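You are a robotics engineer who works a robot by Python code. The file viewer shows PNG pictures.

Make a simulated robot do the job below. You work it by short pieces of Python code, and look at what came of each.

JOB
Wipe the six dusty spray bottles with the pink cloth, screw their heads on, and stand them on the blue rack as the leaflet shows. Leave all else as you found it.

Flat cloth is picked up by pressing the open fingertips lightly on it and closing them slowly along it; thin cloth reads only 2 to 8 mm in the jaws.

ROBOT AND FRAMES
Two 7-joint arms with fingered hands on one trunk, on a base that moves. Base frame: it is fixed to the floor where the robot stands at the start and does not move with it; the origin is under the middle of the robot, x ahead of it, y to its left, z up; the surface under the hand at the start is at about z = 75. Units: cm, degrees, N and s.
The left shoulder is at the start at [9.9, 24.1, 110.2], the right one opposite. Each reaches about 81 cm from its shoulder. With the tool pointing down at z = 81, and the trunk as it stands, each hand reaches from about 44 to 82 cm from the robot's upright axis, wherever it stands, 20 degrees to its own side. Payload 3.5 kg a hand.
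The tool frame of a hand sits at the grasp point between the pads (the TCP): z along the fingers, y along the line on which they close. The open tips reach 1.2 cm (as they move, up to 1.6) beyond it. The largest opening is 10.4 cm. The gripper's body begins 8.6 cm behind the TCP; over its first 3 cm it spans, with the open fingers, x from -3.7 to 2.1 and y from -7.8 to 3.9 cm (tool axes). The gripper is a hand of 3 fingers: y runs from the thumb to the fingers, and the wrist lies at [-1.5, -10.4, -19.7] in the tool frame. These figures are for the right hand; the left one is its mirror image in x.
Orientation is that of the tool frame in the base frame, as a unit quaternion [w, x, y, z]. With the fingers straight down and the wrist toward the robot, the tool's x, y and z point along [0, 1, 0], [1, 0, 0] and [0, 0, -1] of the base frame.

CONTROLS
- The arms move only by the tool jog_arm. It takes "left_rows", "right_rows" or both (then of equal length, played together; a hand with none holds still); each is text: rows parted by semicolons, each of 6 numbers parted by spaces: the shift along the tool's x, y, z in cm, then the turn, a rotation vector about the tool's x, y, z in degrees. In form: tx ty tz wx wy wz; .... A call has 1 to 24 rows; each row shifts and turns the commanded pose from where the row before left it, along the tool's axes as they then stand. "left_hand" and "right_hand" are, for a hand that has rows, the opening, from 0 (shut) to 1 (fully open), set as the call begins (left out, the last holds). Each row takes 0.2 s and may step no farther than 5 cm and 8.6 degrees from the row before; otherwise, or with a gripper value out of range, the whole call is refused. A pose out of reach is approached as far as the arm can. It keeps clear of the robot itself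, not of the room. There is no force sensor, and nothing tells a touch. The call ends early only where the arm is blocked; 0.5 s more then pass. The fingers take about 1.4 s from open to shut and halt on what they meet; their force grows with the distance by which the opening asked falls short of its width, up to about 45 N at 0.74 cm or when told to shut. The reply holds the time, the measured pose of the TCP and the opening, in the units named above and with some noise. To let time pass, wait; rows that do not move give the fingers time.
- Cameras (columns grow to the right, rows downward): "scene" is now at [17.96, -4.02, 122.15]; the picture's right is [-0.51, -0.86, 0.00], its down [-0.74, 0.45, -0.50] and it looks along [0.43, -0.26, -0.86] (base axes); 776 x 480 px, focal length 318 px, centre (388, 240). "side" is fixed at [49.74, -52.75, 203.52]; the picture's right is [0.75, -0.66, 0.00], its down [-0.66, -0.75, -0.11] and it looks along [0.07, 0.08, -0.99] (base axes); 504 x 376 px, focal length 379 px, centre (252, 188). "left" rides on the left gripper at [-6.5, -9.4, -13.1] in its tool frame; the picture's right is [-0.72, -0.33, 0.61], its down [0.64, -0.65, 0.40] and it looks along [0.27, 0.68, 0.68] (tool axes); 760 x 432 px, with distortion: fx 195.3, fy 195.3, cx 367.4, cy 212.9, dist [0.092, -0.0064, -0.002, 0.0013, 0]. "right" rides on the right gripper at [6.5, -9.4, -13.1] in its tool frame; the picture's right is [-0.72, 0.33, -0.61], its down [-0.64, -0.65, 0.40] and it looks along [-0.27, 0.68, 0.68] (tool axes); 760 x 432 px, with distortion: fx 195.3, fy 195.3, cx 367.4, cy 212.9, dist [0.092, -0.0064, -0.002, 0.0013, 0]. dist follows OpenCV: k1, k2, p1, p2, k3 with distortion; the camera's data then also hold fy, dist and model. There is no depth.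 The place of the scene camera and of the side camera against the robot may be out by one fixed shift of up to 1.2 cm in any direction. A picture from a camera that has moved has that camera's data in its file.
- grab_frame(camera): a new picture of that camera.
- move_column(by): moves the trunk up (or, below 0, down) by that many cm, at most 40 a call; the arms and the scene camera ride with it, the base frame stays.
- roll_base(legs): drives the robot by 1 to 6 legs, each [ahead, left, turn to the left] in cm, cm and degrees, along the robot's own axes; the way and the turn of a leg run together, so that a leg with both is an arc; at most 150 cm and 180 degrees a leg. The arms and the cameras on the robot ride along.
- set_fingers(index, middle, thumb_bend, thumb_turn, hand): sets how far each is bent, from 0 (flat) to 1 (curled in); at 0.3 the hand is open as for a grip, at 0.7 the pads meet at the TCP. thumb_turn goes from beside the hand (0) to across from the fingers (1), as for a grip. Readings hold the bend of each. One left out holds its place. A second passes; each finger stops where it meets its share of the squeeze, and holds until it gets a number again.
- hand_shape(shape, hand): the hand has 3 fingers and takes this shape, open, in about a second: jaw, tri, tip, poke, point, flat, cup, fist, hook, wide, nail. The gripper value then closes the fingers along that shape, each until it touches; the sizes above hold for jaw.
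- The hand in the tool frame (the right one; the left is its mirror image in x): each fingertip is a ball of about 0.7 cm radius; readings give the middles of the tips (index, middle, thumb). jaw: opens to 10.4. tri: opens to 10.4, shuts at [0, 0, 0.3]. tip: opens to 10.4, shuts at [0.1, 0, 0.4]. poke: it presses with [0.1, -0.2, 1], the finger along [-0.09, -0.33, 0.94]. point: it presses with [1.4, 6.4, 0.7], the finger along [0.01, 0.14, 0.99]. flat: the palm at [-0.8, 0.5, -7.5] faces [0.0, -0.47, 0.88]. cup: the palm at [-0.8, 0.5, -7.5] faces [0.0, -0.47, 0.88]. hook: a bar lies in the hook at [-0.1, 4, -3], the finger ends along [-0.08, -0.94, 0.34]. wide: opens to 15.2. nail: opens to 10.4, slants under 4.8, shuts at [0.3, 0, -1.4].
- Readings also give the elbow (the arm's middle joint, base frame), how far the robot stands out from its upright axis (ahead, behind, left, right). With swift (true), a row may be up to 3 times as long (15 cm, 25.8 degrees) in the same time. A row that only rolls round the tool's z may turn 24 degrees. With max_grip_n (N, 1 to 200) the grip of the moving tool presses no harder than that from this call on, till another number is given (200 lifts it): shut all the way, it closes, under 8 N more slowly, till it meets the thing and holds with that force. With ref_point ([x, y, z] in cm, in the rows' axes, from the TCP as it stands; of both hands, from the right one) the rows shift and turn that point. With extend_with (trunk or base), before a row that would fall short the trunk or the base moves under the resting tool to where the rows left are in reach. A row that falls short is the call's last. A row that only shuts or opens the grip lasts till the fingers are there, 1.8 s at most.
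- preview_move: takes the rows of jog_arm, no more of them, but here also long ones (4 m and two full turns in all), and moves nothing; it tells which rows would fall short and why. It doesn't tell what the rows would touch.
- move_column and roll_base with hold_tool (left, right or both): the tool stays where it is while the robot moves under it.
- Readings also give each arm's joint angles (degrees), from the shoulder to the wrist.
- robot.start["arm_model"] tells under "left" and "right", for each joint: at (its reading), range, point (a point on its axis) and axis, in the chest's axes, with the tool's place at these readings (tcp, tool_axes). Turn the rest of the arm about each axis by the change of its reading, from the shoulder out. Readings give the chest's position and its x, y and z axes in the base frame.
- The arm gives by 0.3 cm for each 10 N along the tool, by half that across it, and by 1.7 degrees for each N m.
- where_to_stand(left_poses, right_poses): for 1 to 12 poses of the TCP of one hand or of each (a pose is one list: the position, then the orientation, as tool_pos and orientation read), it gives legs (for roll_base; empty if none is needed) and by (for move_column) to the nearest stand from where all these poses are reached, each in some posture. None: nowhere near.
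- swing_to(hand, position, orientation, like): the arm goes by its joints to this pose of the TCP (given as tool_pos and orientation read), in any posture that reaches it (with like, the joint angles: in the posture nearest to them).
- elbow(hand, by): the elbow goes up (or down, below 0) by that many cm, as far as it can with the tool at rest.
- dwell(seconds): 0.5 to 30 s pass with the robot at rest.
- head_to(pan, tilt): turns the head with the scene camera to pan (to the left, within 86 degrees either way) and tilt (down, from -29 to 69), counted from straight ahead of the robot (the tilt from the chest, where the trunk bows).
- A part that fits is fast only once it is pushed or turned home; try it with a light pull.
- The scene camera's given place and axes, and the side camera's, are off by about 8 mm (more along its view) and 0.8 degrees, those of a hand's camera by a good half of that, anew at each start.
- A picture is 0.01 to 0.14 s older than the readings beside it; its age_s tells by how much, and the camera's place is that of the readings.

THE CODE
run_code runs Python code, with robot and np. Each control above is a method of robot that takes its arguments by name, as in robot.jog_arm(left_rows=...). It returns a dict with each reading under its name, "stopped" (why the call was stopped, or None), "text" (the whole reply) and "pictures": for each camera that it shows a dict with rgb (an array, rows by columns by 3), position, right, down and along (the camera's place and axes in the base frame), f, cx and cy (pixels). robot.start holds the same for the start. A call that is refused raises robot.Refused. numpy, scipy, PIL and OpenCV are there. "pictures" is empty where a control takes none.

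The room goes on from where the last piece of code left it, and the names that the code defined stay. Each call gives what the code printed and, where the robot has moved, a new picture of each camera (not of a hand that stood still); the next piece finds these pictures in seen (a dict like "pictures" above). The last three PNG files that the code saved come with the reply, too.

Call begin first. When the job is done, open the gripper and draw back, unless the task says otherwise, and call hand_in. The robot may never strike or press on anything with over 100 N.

Request:
begin()

```text
The code runs in /workdir/runs/start0.
time: 0.0
left_tool_pos: [47.17, -0.72, 101.85]
left_orientation: [-0.001, 0.708, 0.707, 0.0]
left_finger_gap: 10.35
left_shape: jaw
left_bend: [0.3, 0.3, 0.3, 0.97]
left_fingertips: [[-0.59, 5.81, 0.24], [1.11, 5.91, 0.36], [-0.02, -5.96, 0.15]]
left_joint angles: [102.2, 9.5, -66.9, 111.6, 58.0, -115.2, 87.1]
left_elbow: [40.07, 26.27, 111.13]
right_tool_pos: [30.49, -45.92, 90.87]
right_orientation: [0.0, 0.706, 0.708, 0.001]
right_finger_gap: 10.36
right_shape: jaw
right_bend: [0.3, 0.3, 0.3, 0.97]
right_fingertips: [[0.56, 5.78, 0.33], [-1.11, 5.85, 0.38], [-0.01, -5.9, 0.17]]
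right_joint angles: [-51.3, 47.1, 80.1, 139.6, 81.0, -72.5, 7.3]
right_elbow: [-6.51, -48.08, 101.76]
trunk travel left (down, up): [-20.0, 55.4]
robot x, y, heading: [-0.01, 0.09, 0.0]
stands out: [54.9, 24.0, 33.1, 54.7]
chest position: [7.91, 0.18, 110.56]
chest axes: [[0.9752, 0.0, -0.2213], [0.0, 1.0, 0.0], [0.2213, 0.0, 0.9752]]
head pan, tilt: [-31.0, 59.9]
at 0 s; pictures: scene, right, left, side
```

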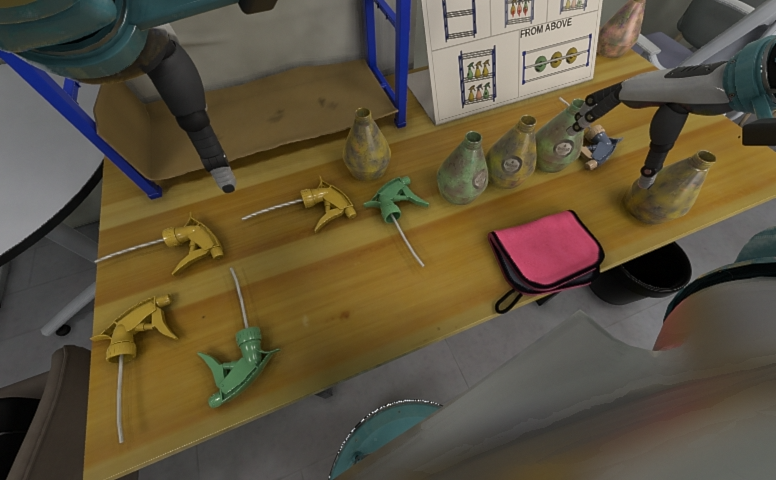

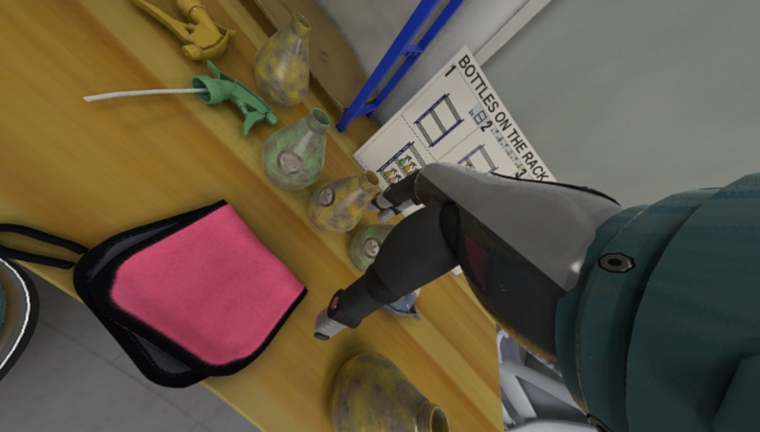

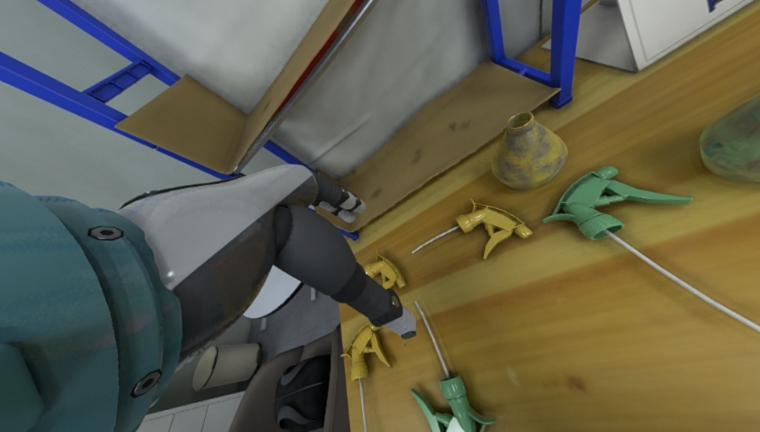

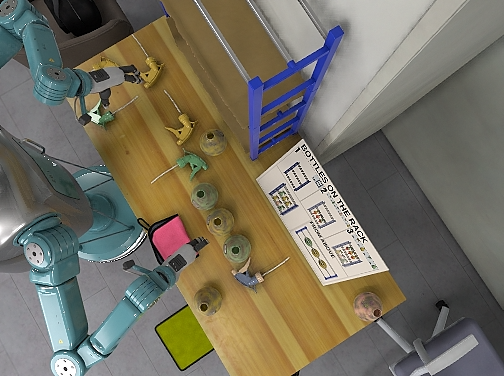

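```python
import numpy as np, cv2, json, os
from PIL import Image
print(robot.start.keys())
print(json.dumps(robot.start['arm_model'], default=lambda o: np.array(o).tolist())[:3000])
p=robot.start['pictures']['scene']
print({k:(v if k!='rgb' else v.shape) for k,v in p.items()})
p=robot.start['pictures']['left']
print({k:(v if k!='rgb' else v.shape) for k,v in p.items()})
def save(p,name,scale=2,box=None):
    im=Image.fromarray(np.asarray(p['rgb'] if isinstance(p,dict) else p).astype(np.uint8))
    if box: im=im.crop(box)
    im=im.resize((int(im.width*scale),int(im.height*scale)),Image.LANCZOS)
    im.save(name)
r=robot.head_to(pan=-35,tilt=28)
print(r['text'])
save(r['pictures']['scene'],'a.png',2)
P0=robot.start['pictures']
P1=r['pictures']
```

```text
dict_keys(['stopped', 'text', 'time', 'left_tool_pos', 'left_orientation', 'left_finger_gap', 'left_shape', 'left_bend', 'left_fingertips', 'left_joint angles', 'left_elbow', 'right_tool_pos', 'right_orientation', 'right_finger_gap', 'right_shape', 'right_bend', 'right_fingertips', 'right_joint angles', 'right_elbow', 'trunk travel left (down, up)', 'robot x, y, heading', 'stands out', 'chest position', 'chest axes', 'head pan, tilt', 'pictures', 'arm_model'])
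{"left": {"at": [102.17, 9.51, -66.89, 111.61, 58.04, -115.17, 87.06], "range": [[-66.0, 170.0], [-23.0, 147.0], [-147.0, 147.0], [2.0, 144.0], [-164.0, 164.0], [-115.0, 115.0], [-172.0, 172.0]], "point": [[2.0, 17.35, 0.0], [2.0, 24.05, 0.0], [10.72, 25.55, 1.88], [31.27, 26.43, 7.47], [31.29, 17.85, 11.22], [25.73, 0.74, 17.09], [29.93, 0.74, 13.54]], "axis": [[0.0, -1.0, 0.0], [-0.2109, 0.0, 0.9775], [-0.9641, -0.1652, -0.208], [0.2573, -0.3871, -0.8854], [0.294, 0.9042, -0.3099], [-0.6448, -0.0517, -0.7626], [-0.7636, -0.0008, 0.6457]], "slides": [false, false, false, false, false, false, false], "tcp": [40.28, -0.76, 0.16], "tool_axes": [[-0.0008, 1.0, 0.0002], [0.9752, 0.0008, 0.2212], [0.2212, 0.0004, -0.9752]]}, "right": {"at": [-51.34, 47.05, 80.08, 139.6, 81.0, -72.55, 7.33], "range": [[-66.0, 170.0], [-23.0, 147.0], [-147.0, 147.0], [2.0, 144.0], [-164.0, 164.0], [-115.0, 115.0], [-172.0, 172.0]], "point": [[2.0, -17.35, 0.0], [2.0, -24.05, 0.0], [-2.81, -30.68, -3.85], [-12.12, -48.06, -11.93], [-4.16, -49.8, -7.32], [11.74, -47.48, 2.7], [15.94, -47.48, -0.86]], "axis": [[0.0, -1.0, 0.0], [-0.6247, 0.0, 0.7808], [-0.532, -0.732, -0.4256], [-0.5169, -0.1173, 0.8479], [0.8398, 0.1226, 0.5289], [0.0831, -0.9917, 0.0978], [0.7637, 0.0003, -0.6456]], "slides": [false, false, false, false, false, false, false], "tcp": [26.29, -45.96, -14.23], "tool_axes": [[-0.0008, 1.0, -0.0005], [0.9752, 0.0009, 0.2214], [0.2214, -0.0003, -0.9752]]}}
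{'position': array([ 17.96,  -4.02, 122.15]), 'right': array([-0.5147, -0.8573,  0.    ]), 'down': array([-0.7414,  0.4451, -0.5022]), 'along': array([ 0.4306, -0.2585, -0.8647]), 'f': 318.5, 'cx': 388.0, 'cy': 240.0, 'age_s': 0.115, 'rgb': (480, 776, 3)}
{'position': array([ 37.9 ,  -7.19, 114.92]), 'right': array([-0.325 , -0.7188, -0.6147]), 'down': array([-0.6528,  0.6408, -0.4042]), 'along': array([ 0.6844,  0.27  , -0.6773]), 'f': 195.3, 'cx': 367.4, 'cy': 212.9, 'fy': 195.3, 'dist': array([ 0.092 , -0.0064, -0.002 ,  0.0013,  0.    ]), 'model': 'radial', 'age_s': 0.093, 'rgb': (432, 760, 3)}
time: 1.4
left_tool_pos: [47.17, -0.72, 101.85]
left_orientation: [-0.001, 0.708, 0.707, 0.0]
left_finger_gap: 10.35
left_shape: jaw
left_bend: [0.3, 0.3, 0.3, 0.97]
left_fingertips: [[-0.59, 5.81, 0.24], [1.11, 5.91, 0.36], [-0.02, -5.96, 0.15]]
left_joint angles: [102.2, 9.5, -66.9, 111.6, 58.0, -115.2, 87.1]
left_elbow: [40.07, 26.27, 111.13]
right_tool_pos: [30.49, -45.92, 90.87]
right_orientation: [0.0, 0.706, 0.708, 0.001]
right_finger_gap: 10.36
right_shape: jaw
right_bend: [0.3, 0.3, 0.3, 0.97]
right_fingertips: [[0.56, 5.78, 0.33], [-1.11, 5.85, 0.38], [-0.01, -5.9, 0.17]]
right_joint angles: [-51.3, 47.1, 80.1, 139.6, 81.0, -72.5, 7.3]
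right_elbow: [-6.51, -48.08, 101.76]
trunk travel left (down, up): [-20.0, 55.4]
robot x, y, heading: [-0.01, 0.09, 0.0]
stands out: [54.9, 24.0, 33.1, 54.7]
chest position: [7.91, 0.18, 110.56]
chest axes: [[0.9752, 0.0, -0.2213], [0.0, 1.0, 0.0], [0.2213, 0.0, 0.9752]]
head pan, tilt: [-35.0, 28.1]
Traceback (most recent call last):
  File "code1", line 17, in <module>
    save(r['pictures']['scene'],'a.png',2)
         ~~~~~~~~~~~~~^^^^^^^^^
KeyError: 'scene'
at 1 s; pictures: scene, side
```

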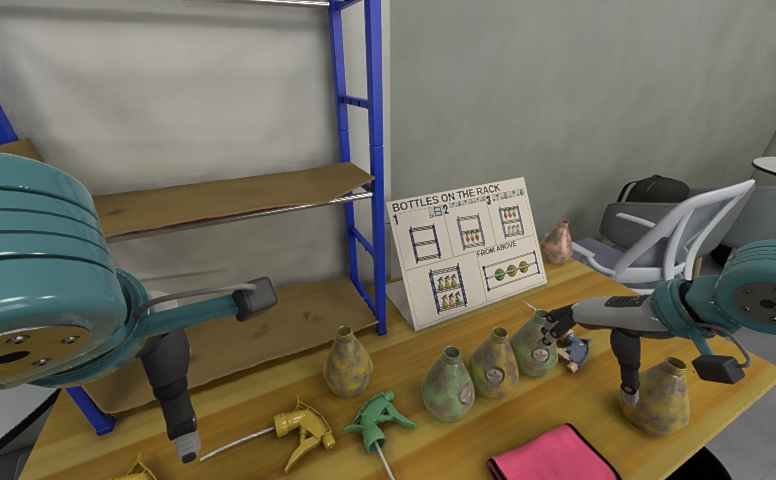

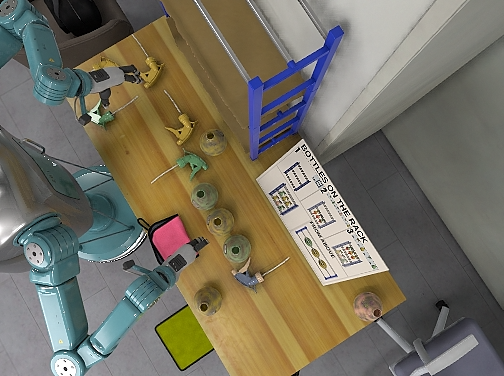

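```python
P0=robot.start['pictures']
save(seen['scene'],'a.png',6,(380,165,560,335))
save(seen['side'],'b.png',3.5,(40,0,440,376))
save(P0['scene'],'c.png',4,(410,0,740,240))
```

```text
at 1 s; pictures: a.png, b.png, c.png
```

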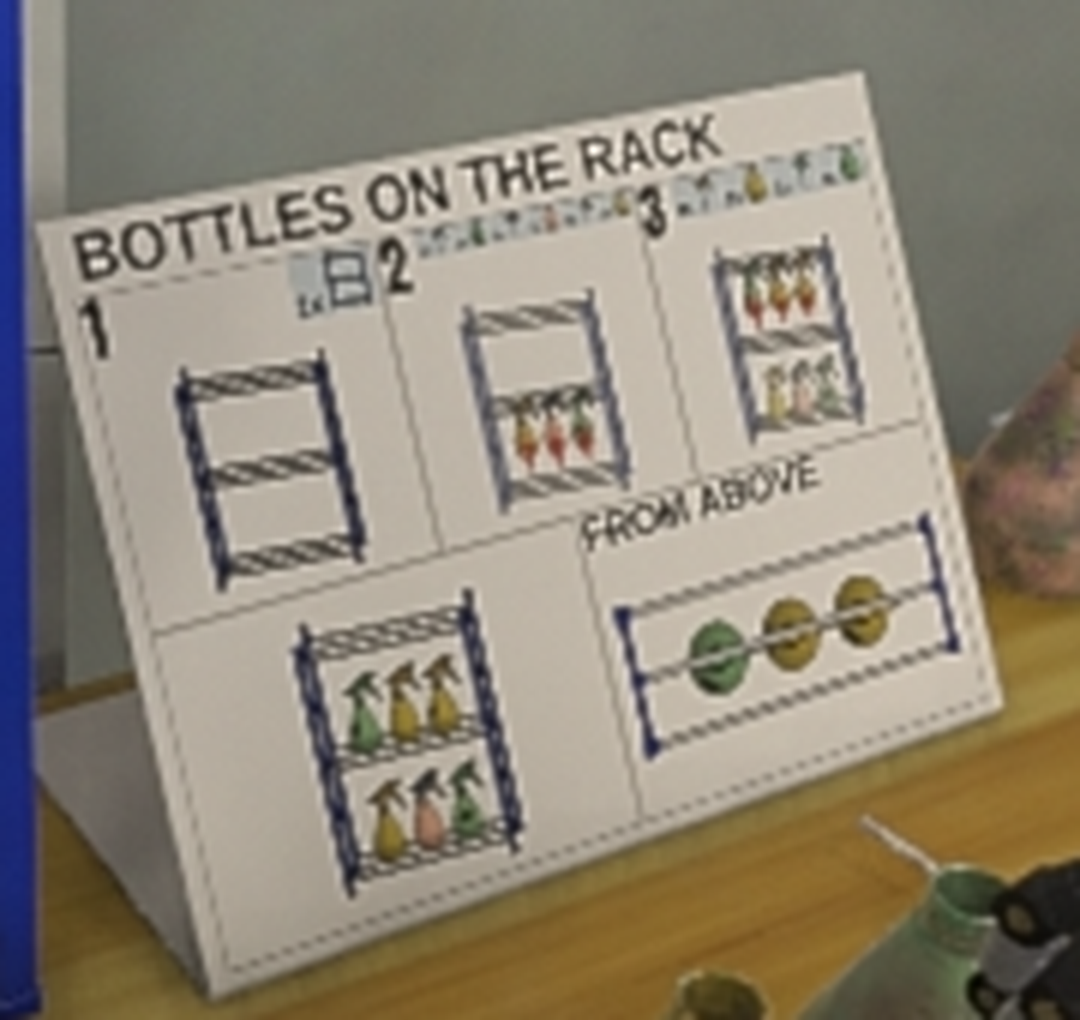

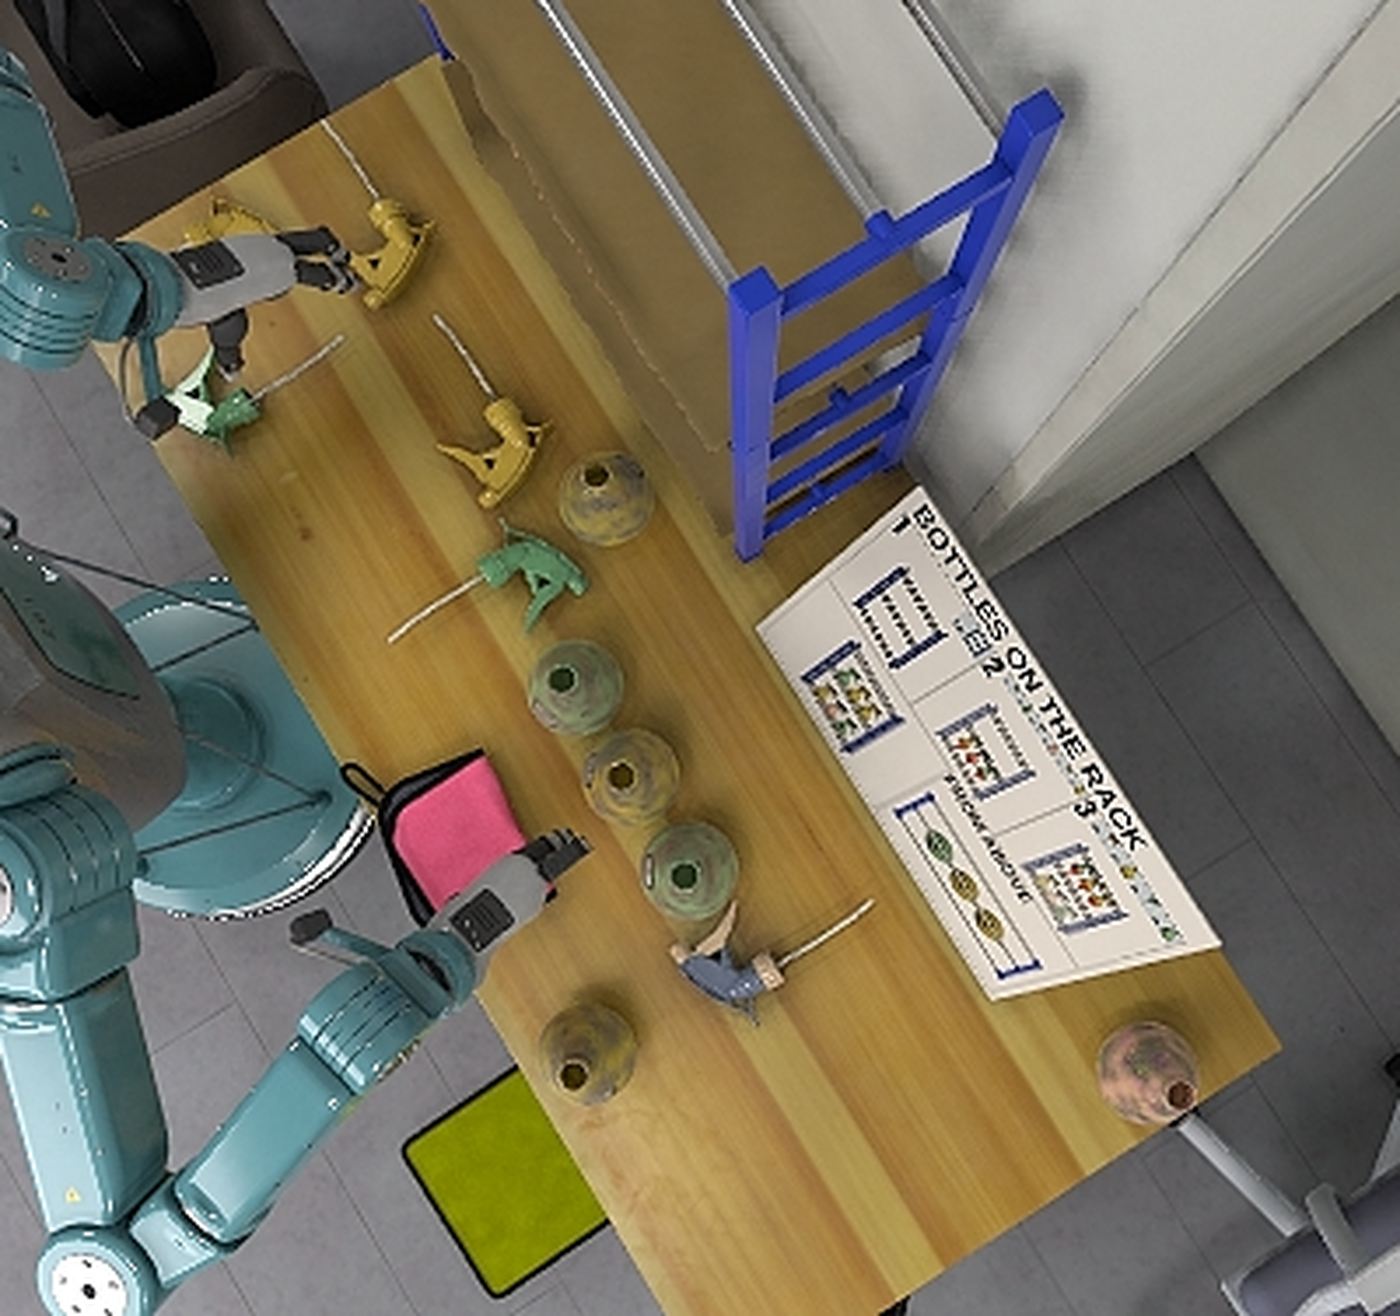

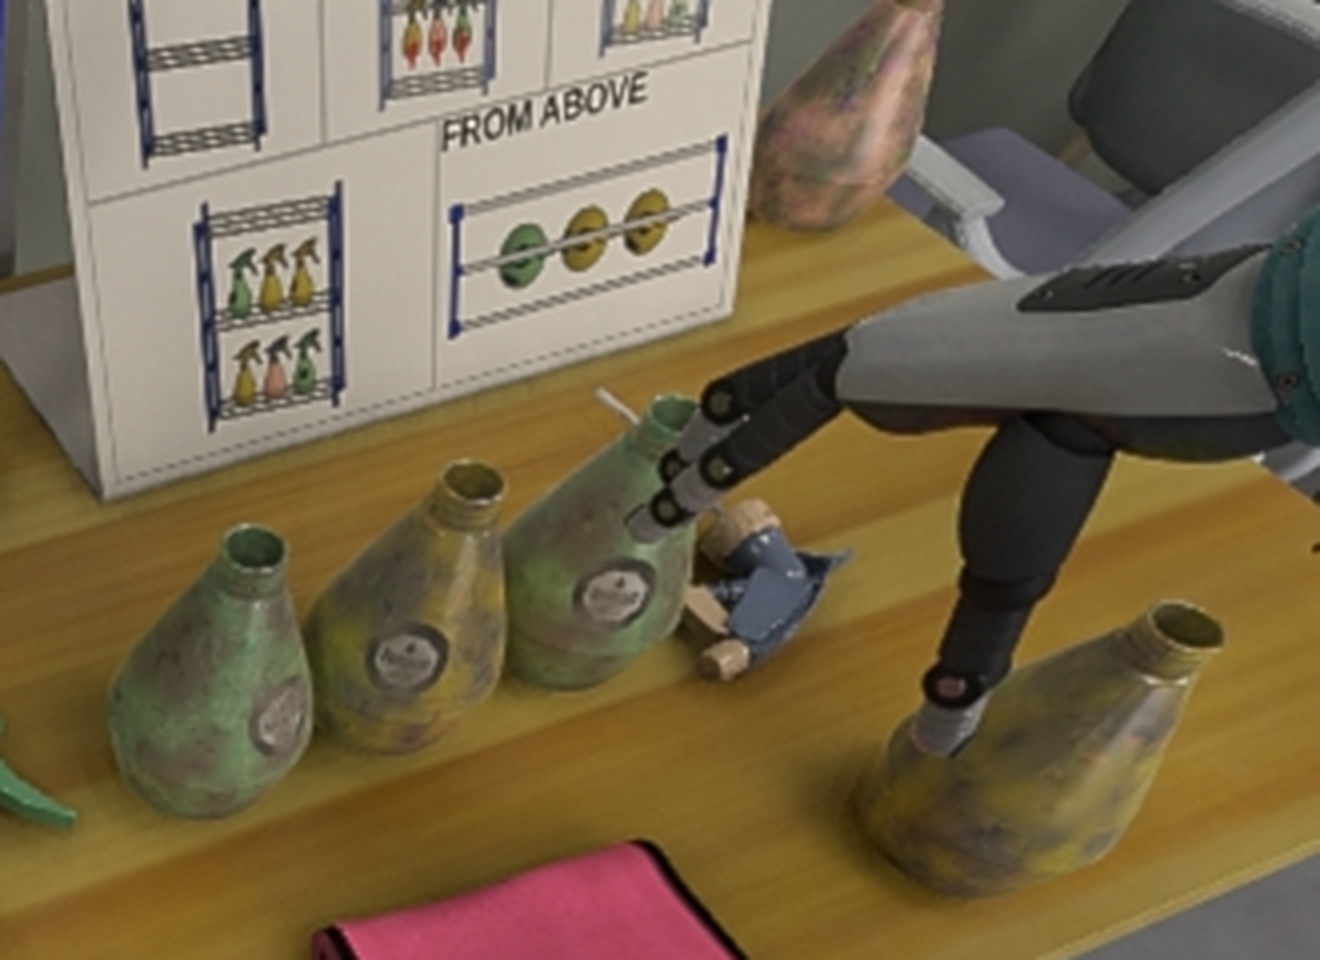

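```python
import time
from scipy.spatial.transform import Rotation as Rot
np.set_printoptions(precision=2,suppress=True,linewidth=160)
def ray(p,u,v):
    if 'dist' in p:
        K=np.array([[p['f'],0,p['cx']],[0,p['fy'],p['cy']],[0,0,1.]])
        x,y=cv2.undistortPointsIter(np.array([[[u,v]]],float),K,np.array(p['dist'],float),None,None,(3,100,1e-9))[0,0]
    else:
        x=(u-p['cx'])/p['f']; y=(v-p['cy'])/p['f']
    d=x*np.array(p['right'])+y*np.array(p['down'])+np.array(p['along'])
    return np.array(p['position'],float), d/np.linalg.norm(d)
def onz(p,u,v,z=75):
    o,d=ray(p,u,v); return o+d*(z-o[2])/d[2]
def proj(p,X):
    X=np.asarray(X,float); d=X-np.array(p['position'])
    x=d@np.array(p['right']); y=d@np.array(p['down']); z=d@np.array(p['along'])
    x=x/z;y=y/z
    if 'dist' in p:
        k1,k2,p1,p2,k3=p['dist']; r2=x*x+y*y; g=1+k1*r2+k2*r2*r2+k3*r2**3
        x,y=x*g+2*p1*x*y+p2*(r2+2*x*x), y*g+p1*(r2+2*y*y)+2*p2*x*y
    return np.stack([p['f']*x+p['cx'],p.get('fy',p['f'])*y+p['cy']],-1)
def tri(obs):
    A=np.zeros((3,3));b=np.zeros(3)
    rs=[ray(*o) for o in obs]
    for o,d in rs:
        M=np.eye(3)-np.outer(d,d);A+=M;b+=M@o
    X=np.linalg.solve(A,b)
    return X,np.array([np.linalg.norm(np.cross(X-o,d)) for o,d in rs])
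S0=P0['scene'];S1=seen['scene'];SD=P0['side']
def sd(x,y): return (SD,40+x/3.5,y/3.5)
mouths={'Y1':((362,113),(598,475)),'G1':((473,137),(562,678)),'Y2':((528,121),(622,775)),'G2':((578,104),(684,876)),'Y3':((706,157),(574,1075))}
for k,(a,b) in mouths.items():
    print(k,*tri([(S0,*a),sd(*b)]))
print('pink',*tri([(S1,564,223),sd(1181,1095)]))
print('table front',onz(S0,84,478),onz(S0,130,470),onz(S0,776,191),onz(*sd(90,340)),onz(*sd(690,1316)),onz(*sd(1280,1047)),onz(*sd(435,58)))
print('rack front right foot',*tri([(S0,401,125),sd(750,558)]), onz(S0,153,197))
print('rack top front right', onz(*sd(753,285),z=140))
print('leaflet corners',*tri([(S1,416,331),sd(757,627)]),*tri([(S1,547,283),sd(995,1000)]),*tri([(S1,386,202),sd(920,488)]),*tri([(S1,523,177),sd(1220,943)]))
```

```text
Y1 [ 58.85 -22.9   87.21] [0.57 0.57]
G1 [ 44.53 -34.62  87.77] [0.56 0.56]
Y2 [ 42.91 -44.46  87.74] [0.57 0.57]
G2 [ 41.45 -54.43  87.88] [0.35 0.35]
Y3 [ 23.45 -60.79  88.14] [0.43 0.43]
pink [ 60.61 -96.07  88.24] [0.81 0.81]
table front [31.95 29.91 75.  ] [29.95 25.08 75.  ] [ 13.03 -86.13  75.  ] [30.97 24.73 75.  ] [ 14.92 -85.16  75.  ] [  72.72 -103.6    75.  ] [76.01 24.89 75.  ]
rack front right foot [ 65.81 -35.62  74.23] [0.42 0.42] [71.83 14.56 75.  ]
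rack top front right [ 66.96 -33.95 140.  ]
leaflet corners [ 61.27 -41.64  75.87] [0.85 0.85] [ 54.69 -82.78  75.92] [0.77 0.77] [ 75.96 -44.02 101.51] [0.56 0.56] [ 69.28 -84.83 101.76] [0.63 0.63]
at 1 s; pictures: none, as the robot has not moved
```

```python
src=r'''
import numpy as np, cv2, time
from PIL import Image, ImageDraw
from scipy.spatial.transform import Rotation as Rot, Slerp
def unit(v):
    v=np.asarray(v,float); return v/np.linalg.norm(v)
def q2R(q): return Rot.from_quat([q[1],q[2],q[3],q[0]]).as_matrix()
def R2q(R):
    q=Rot.from_matrix(R).as_quat(); return [float(q[3]),float(q[0]),float(q[1]),float(q[2])]
def rv(axis,deg): return Rot.from_rotvec(unit(axis)*np.radians(deg)).as_matrix()
def Rz(d): return rv([0,0,1],d)
def Rzy(z,y):
    z=unit(z); y=np.asarray(y,float); y=unit(y-z*(y@z)); return np.stack([np.cross(y,z),y,z],1)
def ang(A,B): return np.degrees(np.linalg.norm(Rot.from_matrix(A.T@B).as_rotvec()))
def upd(r):
    global ST
    for k,v in r.items():
        if k not in('pictures',): ST[k]=v
    return r
def pose(h): return np.array(ST[h+'_tool_pos'],float), q2R(ST[h+'_orientation'])
def sync(h=None):
    for k in ([h] if h else ['left','right']): CMD[k]=pose(k)
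def show(hs=('left','right')):
    if isinstance(hs,str): hs=[hs]
    for h in hs:
        p,R=pose(h); c,C=CMD[h]
        print(h,'pos',p,'err',p-c,'aerr %.1f'%ang(R,C),'z',R[:,2],'y',R[:,1],'gap',ST[h+'_finger_gap'],'q',np.round(ST[h+'_joint angles']),'elb',np.round(ST[h+'_elbow']))
    print(' t',ST['time'],'base',ST['robot x, y, heading'],'chest',ST['chest position'],'stopped',ST['stopped'])
def interp(a,b,n):
    d=Rot.from_matrix(a[1].T@b[1]).as_rotvec()
    return [(a[0]+(b[0]-a[0])*i/n, a[1]@Rot.from_rotvec(d*i/n).as_matrix()) for i in range(1,n+1)]
def nsteps(a,b,step,astep):
    return max(1,int(np.ceil(np.linalg.norm(b[0]-a[0])/step-1e-6)),int(np.ceil(ang(a[1],b[1])/astep-1e-6)))
def dense(a,wps,step=3,astep=7):
    out=[]
    for w in wps:
        b=(np.array(w[0],float), a[1] if w[1] is None else w[1])
        out+=interp(a,b,nsteps(a,b,step,astep)); a=b
    return out
def rows(a,path):
    s=[]
    for b in path:
        t=a[1].T@(b[0]-a[0]); w=np.degrees(Rot.from_matrix(a[1].T@b[1]).as_rotvec())
        s.append(' '.join('%.4f'%x for x in list(t)+list(w))); a=b
    return '; '.join(s)
def play(paths,grip=None,**kw):
    n=max(len(p) for p in paths.values())
    paths={h:list(p)+[p[-1]]*(n-len(p)) for h,p in paths.items()}
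    nch=int(np.ceil(n/24)); sz=int(np.ceil(n/nch))
    for i in range(0,n,sz):
        a=dict(kw)
        for h,p in paths.items():
            a[h+'_rows']=rows(CMD[h],p[i:i+sz])
            if grip and h in grip and i==0: a[h+'_hand']=float(grip[h])
        r=upd(robot.jog_arm(**a))
        for h,p in paths.items(): CMD[h]=p[i:i+sz][-1]
        extra=[l for l in r['text'].split('\n') if l.split(':')[0] not in KEYS]
        if extra: print('NOTE',extra)
        if r['stopped']:
            print('STOPPED',r['stopped'])
            for h in paths: sync(h)
            return False
    return True
def go(h,pos=None,R=None,step=3,astep=7,grip=None,**kw):
    if pos is None: pos=CMD[h][0]
    return play({h:dense(CMD[h],[(pos,R)],step,astep)},None if grip is None else {h:grip},**kw)
def via(h,wps,step=3,astep=7,grip=None,**kw):
    return play({h:dense(CMD[h],wps,step,astep)},None if grip is None else {h:grip},**kw)
def rel(h,d,**kw): return go(h,CMD[h][0]+np.array(d,float),**kw)
def grip(h,g,n=1,**kw): return play({h:[CMD[h]]*n},{h:g},**kw)
def prev(h,wps):
    r=robot.preview_move(**{h+'_rows':rows(CMD[h],[(np.array(p,float),R) for p,R in wps])}); return r['text']
def cam(c): 
    r=robot.grab_frame(camera=c); return r['pictures'][c]
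def fk(h,q):
    m=AM[h]; R=np.eye(3); t=np.zeros(3); pts=[]; axs=[]
    for i in range(7):
        a=unit(m['axis'][i]); p=np.array(m['point'][i],float)
        pts.append(R@p+t); axs.append(R@a)
        Ri=Rot.from_rotvec(a*np.radians(q[i]-m['at'][i])).as_matrix()
        t=R@(p-Ri@p)+t; R=R@Ri
    return R@np.array(m['tcp'])+t, R@np.array(m['tool_axes']).T, np.array(pts), np.array(axs)
def chest(): return np.array(ST['chest position'],float), np.array(ST['chest axes'],float).T
def fkw(h,q,ch=None):
    c,C=ch or chest(); p,R,pts,axs=fk(h,q); return c+C@p, C@R, c+pts@C.T, axs@C.T
'''
open('lib1.py','w').write(src)
exec(src)
AM=robot.start['arm_model']; ST={}; CMD={}
upd(robot.start); KEYS=set(ST.keys()); sync()
print(fkw('left',ST['left_joint angles'])[:3]); print(fkw('right',ST['right_joint angles'])[:3])
rel('right',[0,0,16]); show()
print(fkw('right',ST['right_joint angles'])[:2])
```

```text
(array([ 47.24,  -0.58, 101.82]), array([[-0.,  1.,  0.],
       [ 1.,  0.,  0.],
       [ 0.,  0., -1.]]), array([[  9.86,  17.53, 110.12],
       [  9.86,  24.23, 110.12],
       [ 18.78,  25.73, 110.03],
       [ 40.06,  26.6 , 110.94],
       [ 40.91,  18.02, 114.59],
       [ 36.78,   0.91, 121.54],
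       [ 40.09,   0.92, 117.15]]))
(array([ 30.45, -45.78,  90.91]), array([[-0.,  1.,  0.],
       [ 1.,  0., -0.],
       [-0.,  0., -1.]]), array([[  9.86, -17.17, 110.12],
       [  9.86, -23.87, 110.12],
       [  4.32, -30.51, 107.43],
       [ -6.53, -47.9 , 101.61],
       [  2.26, -49.63, 104.35],
       [ 19.97, -47.29, 110.62],
       [ 23.29, -47.29, 106.22]]))
NOTE ["right joints allow a turn about the tool's z of: [40.0, -80.0]"]
left pos [ 47.17  -0.72 101.85] err [0. 0. 0.] aerr 0.0 z [-0.  0. -1.] y [ 1. -0. -0.] gap 10.35 q [ 102.   10.  -67.  112.   58. -115.   87.] elb [ 40.  27. 111.]
right pos [ 30.22 -46.   106.98] err [-0.27 -0.08  0.11] aerr 0.2 z [ 0.  0. -1.] y [ 1. -0.  0.] gap 10.36 q [ -43.   68.  108.  129.  101. -101.   18.] elb [  2. -53. 106.]
 t 3.0 base [-0.01, 0.09, 0.0] chest [7.92, 0.18, 110.53] stopped None
(array([ 30.16, -45.73, 106.97]), array([[-0.,  1.,  0.],
       [ 1.,  0., -0.],
       [-0.,  0., -1.]]))
at 3 s; pictures: scene, right, side
```

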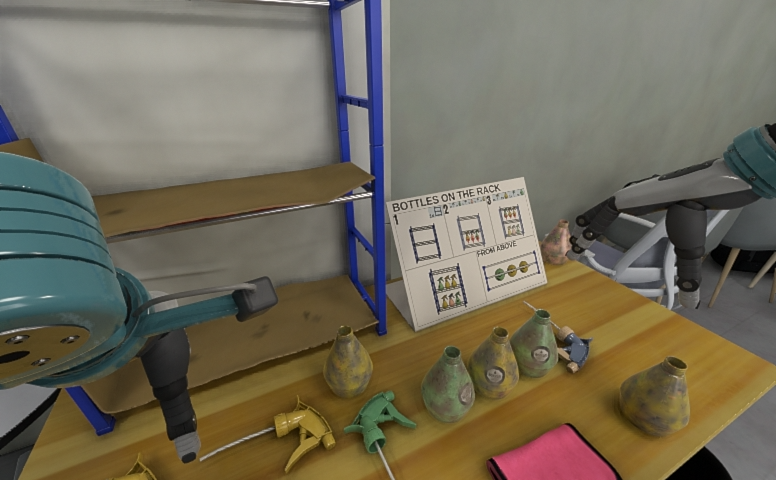

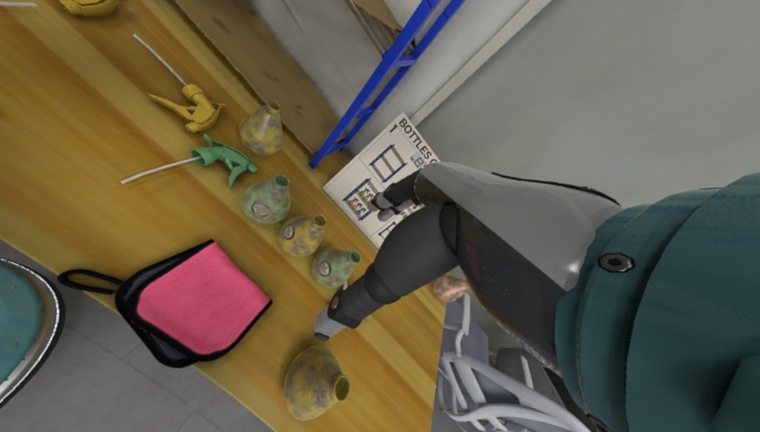

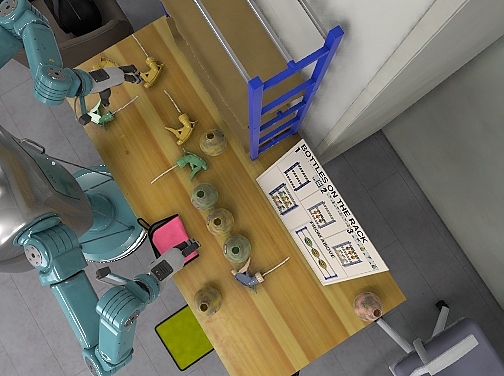

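```python
KEYS|={"right joints allow a turn about the tool's z of","left joints allow a turn about the tool's z of"}
R=Rzy([0.47,-0.1,-0.875],[0.855,-0.18,0.485])
print(prev('right',[([55,-64,99],R)]))
via('right',[([48,-62,106],R),([55,-64,98],R)],grip=0.3); show('right')
L1=cam('right'); save(L1,'a.png',3,(60,0,460,432))
```

```text
every row is in reach
right fingertips at the last pose, as now bent (base frame): [[60.2, -64.6, 101.6], [59.9, -66.3, 101.5], [50.0, -63.0, 96.0]]
right pos [ 55.02 -64.4   97.88] err [ 0.02 -0.4  -0.12] aerr 0.2 z [ 0.47 -0.1  -0.88] y [ 0.86 -0.18  0.48] gap 3.16 q [-49.  83.  66.  86.  82. -28.   4.] elb [ 10. -54. 109.]
 t 5.8 base [-0.01, 0.09, 0.0] chest [7.92, -0.01, 110.51] stopped None
at 6 s; pictures: scene, right, side, a.png
```

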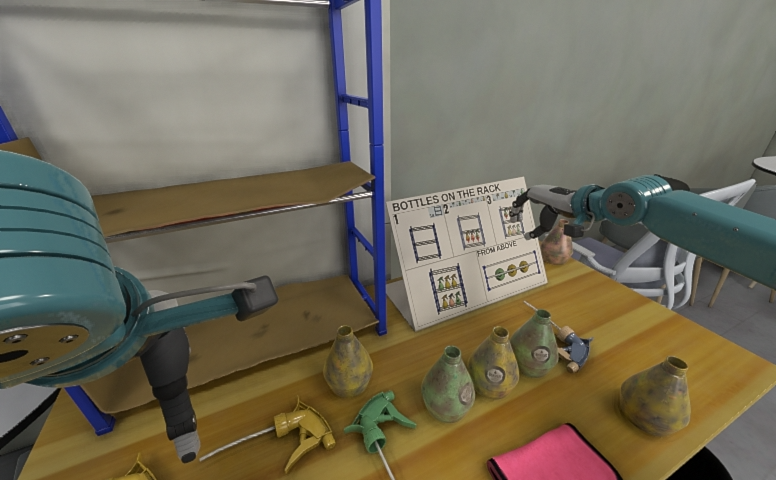

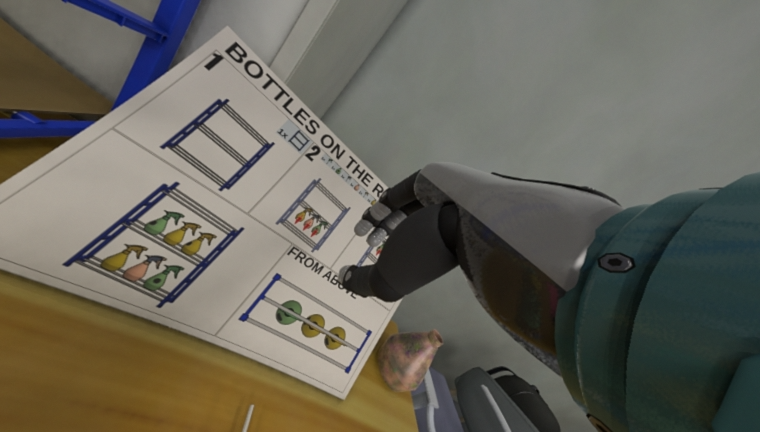

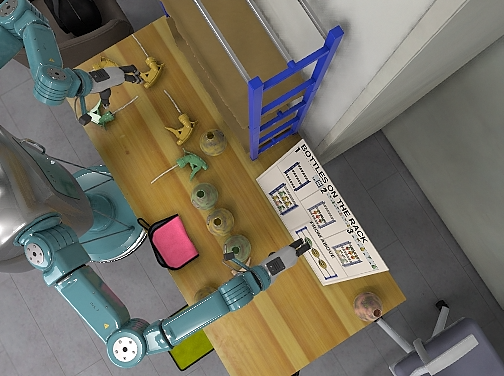

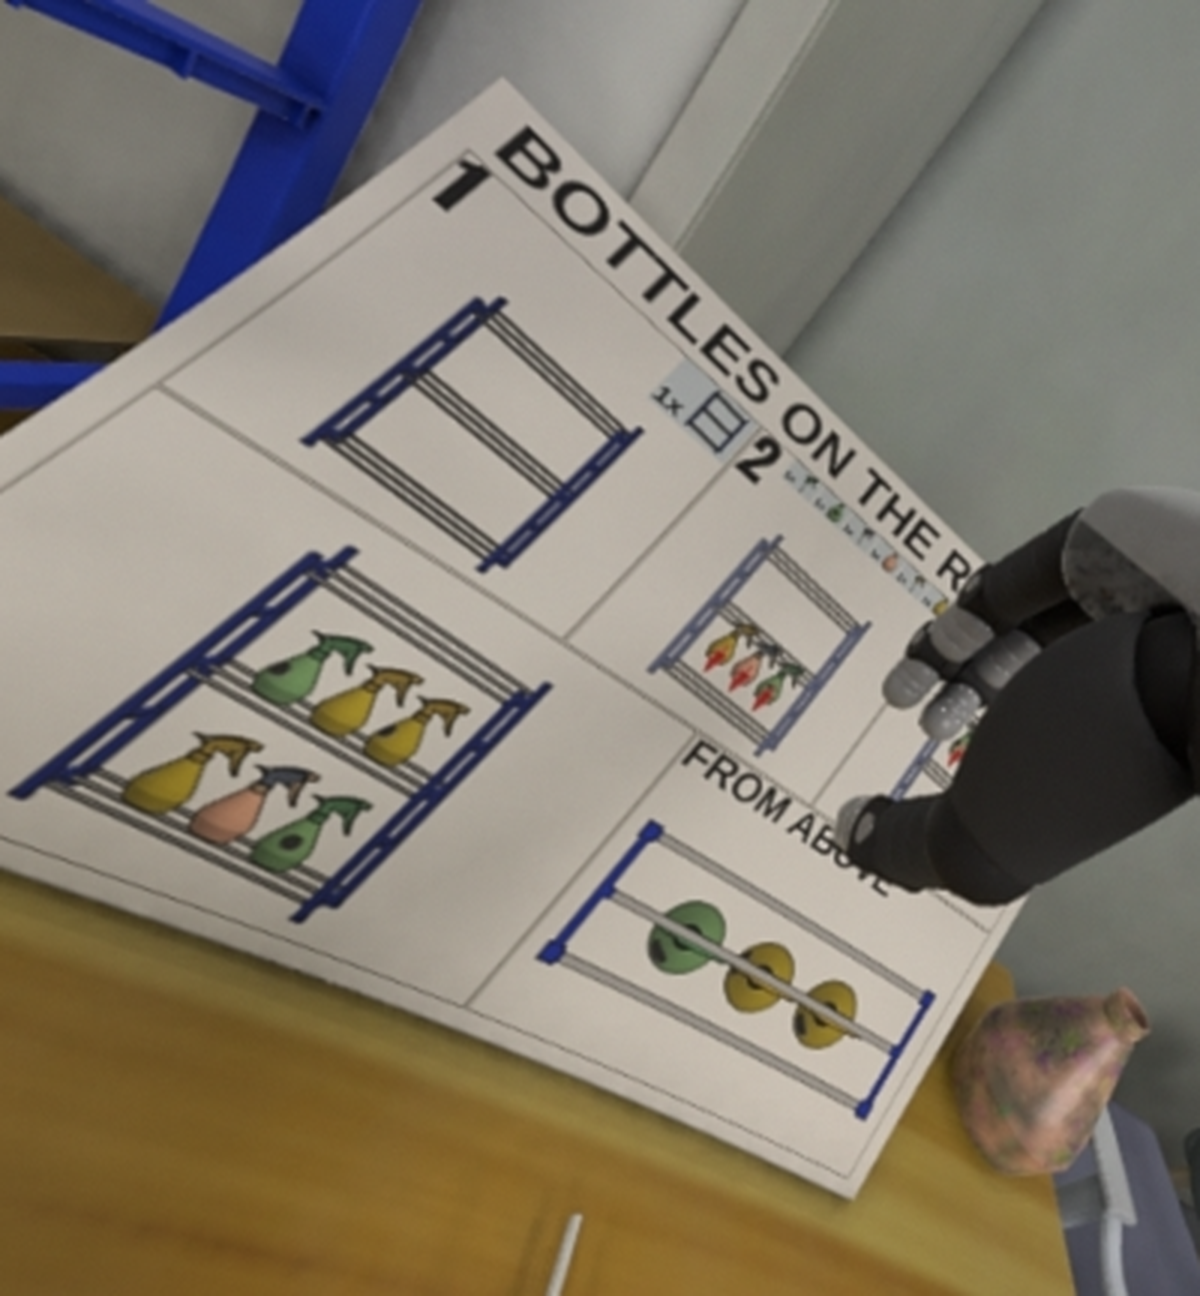

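```python
def rectify(p,O,U,V,w,h,s):
    # O origin (top-left), U right, V down (unit), size w,h cm, s px/cm
    xs,ys=np.meshgrid(np.arange(int(w*s))/s,np.arange(int(h*s))/s)
    X=O+xs[...,None]*U+ys[...,None]*V
    uv=proj(p,X).astype(np.float32)
    return cv2.remap(np.ascontiguousarray(p['rgb']),uv[...,0],uv[...,1],cv2.INTER_CUBIC)
O=np.array([75.96,-44.02,101.5]);U=unit(np.array([69.28,-84.83,101.5])-O);V=unit(np.array([61.27,-41.64,75.5])-O)
rel('right',[-2,-15,2]); show('right')
L2=cam('right')
save(rectify(L1,O-2*U-2*V,U,V,46,34,28),'a.png',1)
save(rectify(L2,O-2*U-2*V,U,V,46,34,28),'b.png',1)
```

```text
right pos [ 53.06 -79.1  100.  ] err [ 0.06 -0.1   0.  ] aerr 0.2 z [ 0.47 -0.1  -0.88] y [ 0.86 -0.18  0.48] gap 3.16 q [-61. 106.  62.  20. 160. -48. -66.] elb [ 21. -52. 112.]
 t 7.6 base [-0.01, 0.09, 0.0] chest [7.9, -0.01, 110.51] stopped None
at 8 s; pictures: scene, right, side, a.png, b.png
```

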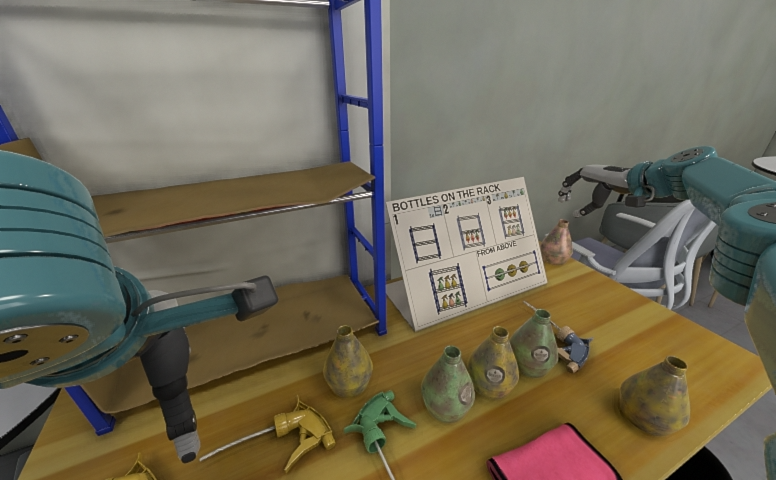

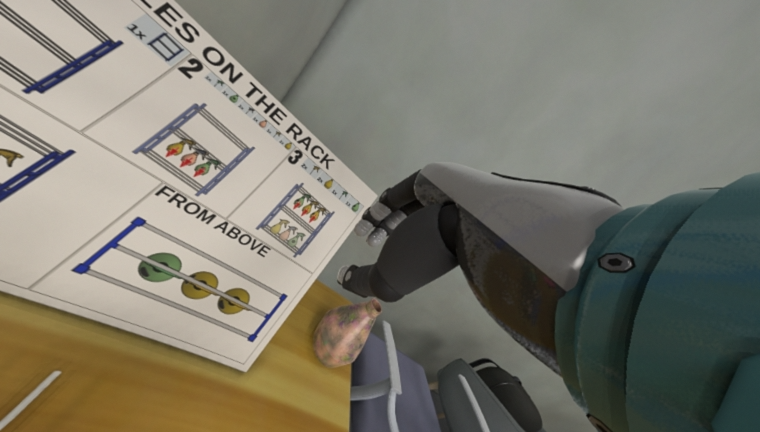

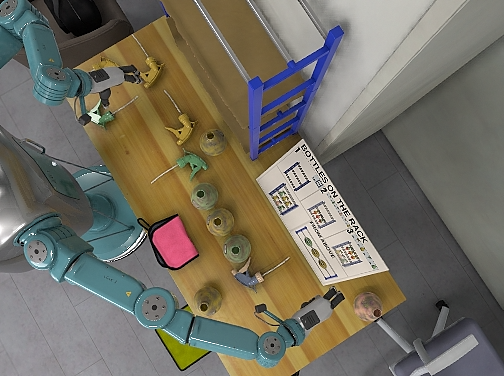

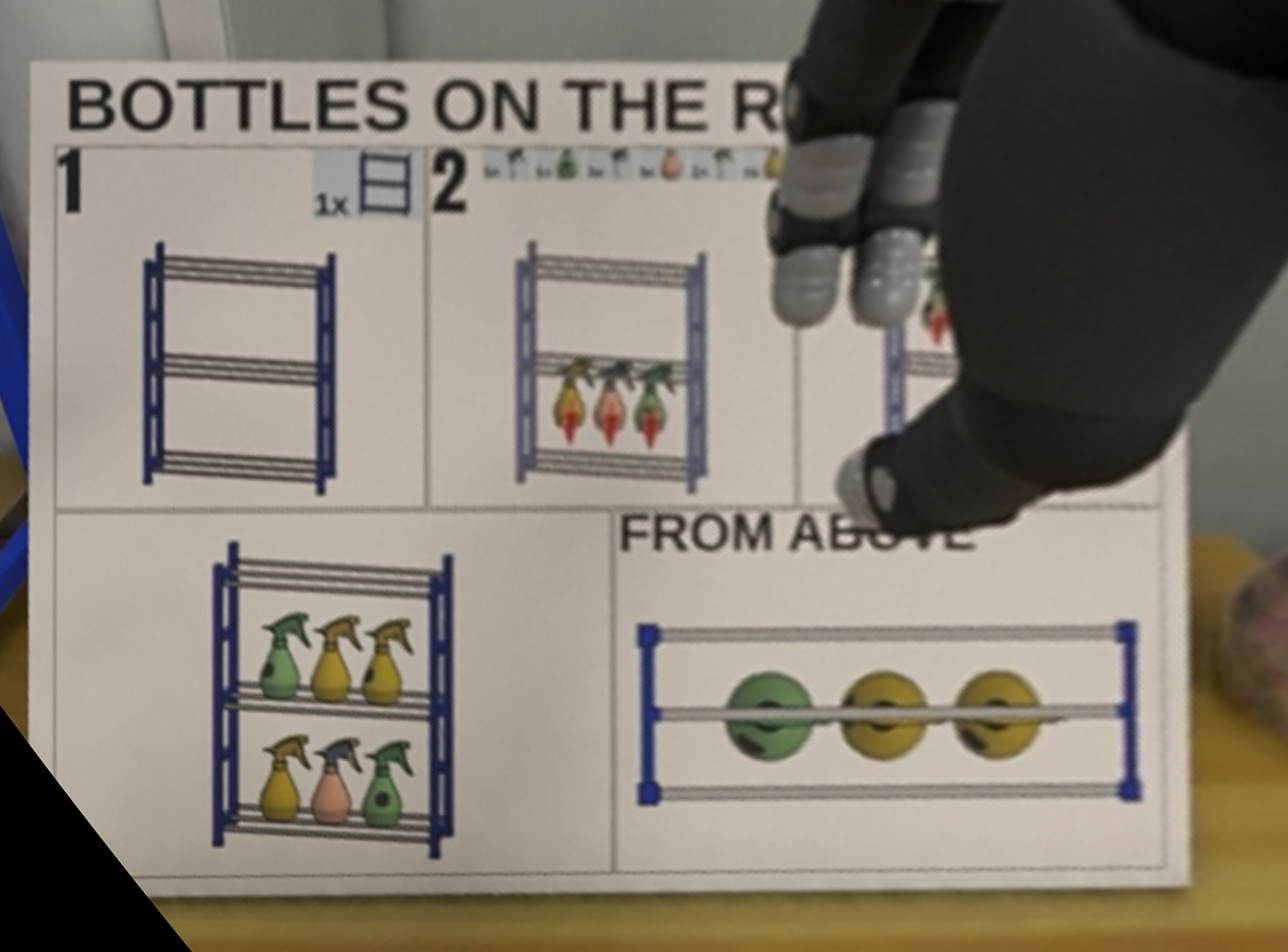

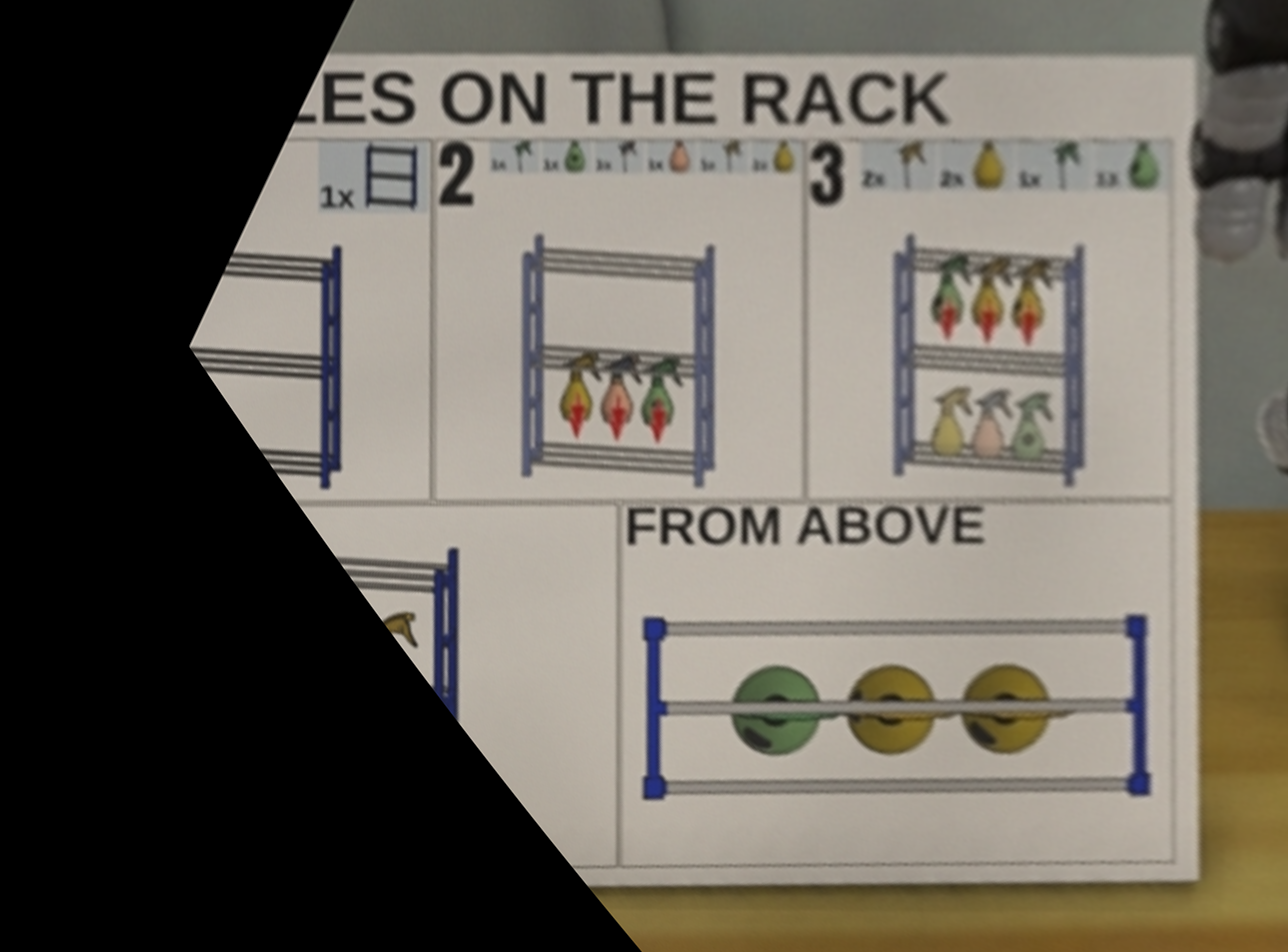

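```python
RD=Rzy([0,0,-1],[1,0,0])
via('right',[([52,-64,102],R),([40,-52,100],RD)]); show('right')
robot.head_to(pan=-45,tilt=58)
A1=cam('right');A1s=cam('scene')
save(A1,'a.png',3,(0,100,440,432)); save(A1s,'b.png',3,(250,60,700,400))
```

```text
right pos [ 39.85 -52.06 100.01] err [-0.15 -0.06  0.01] aerr 0.3 z [-0. -0. -1.] y [ 1.   -0.01 -0.  ] gap 3.16 q [-33.  72.  76. 114.  85. -85.   6.] elb [  5. -53. 105.]
 t 10.4 base [-0.01, 0.09, 0.0] chest [7.92, -0.06, 110.81] stopped None
at 12 s; pictures: scene, right, side, a.png, b.png
```

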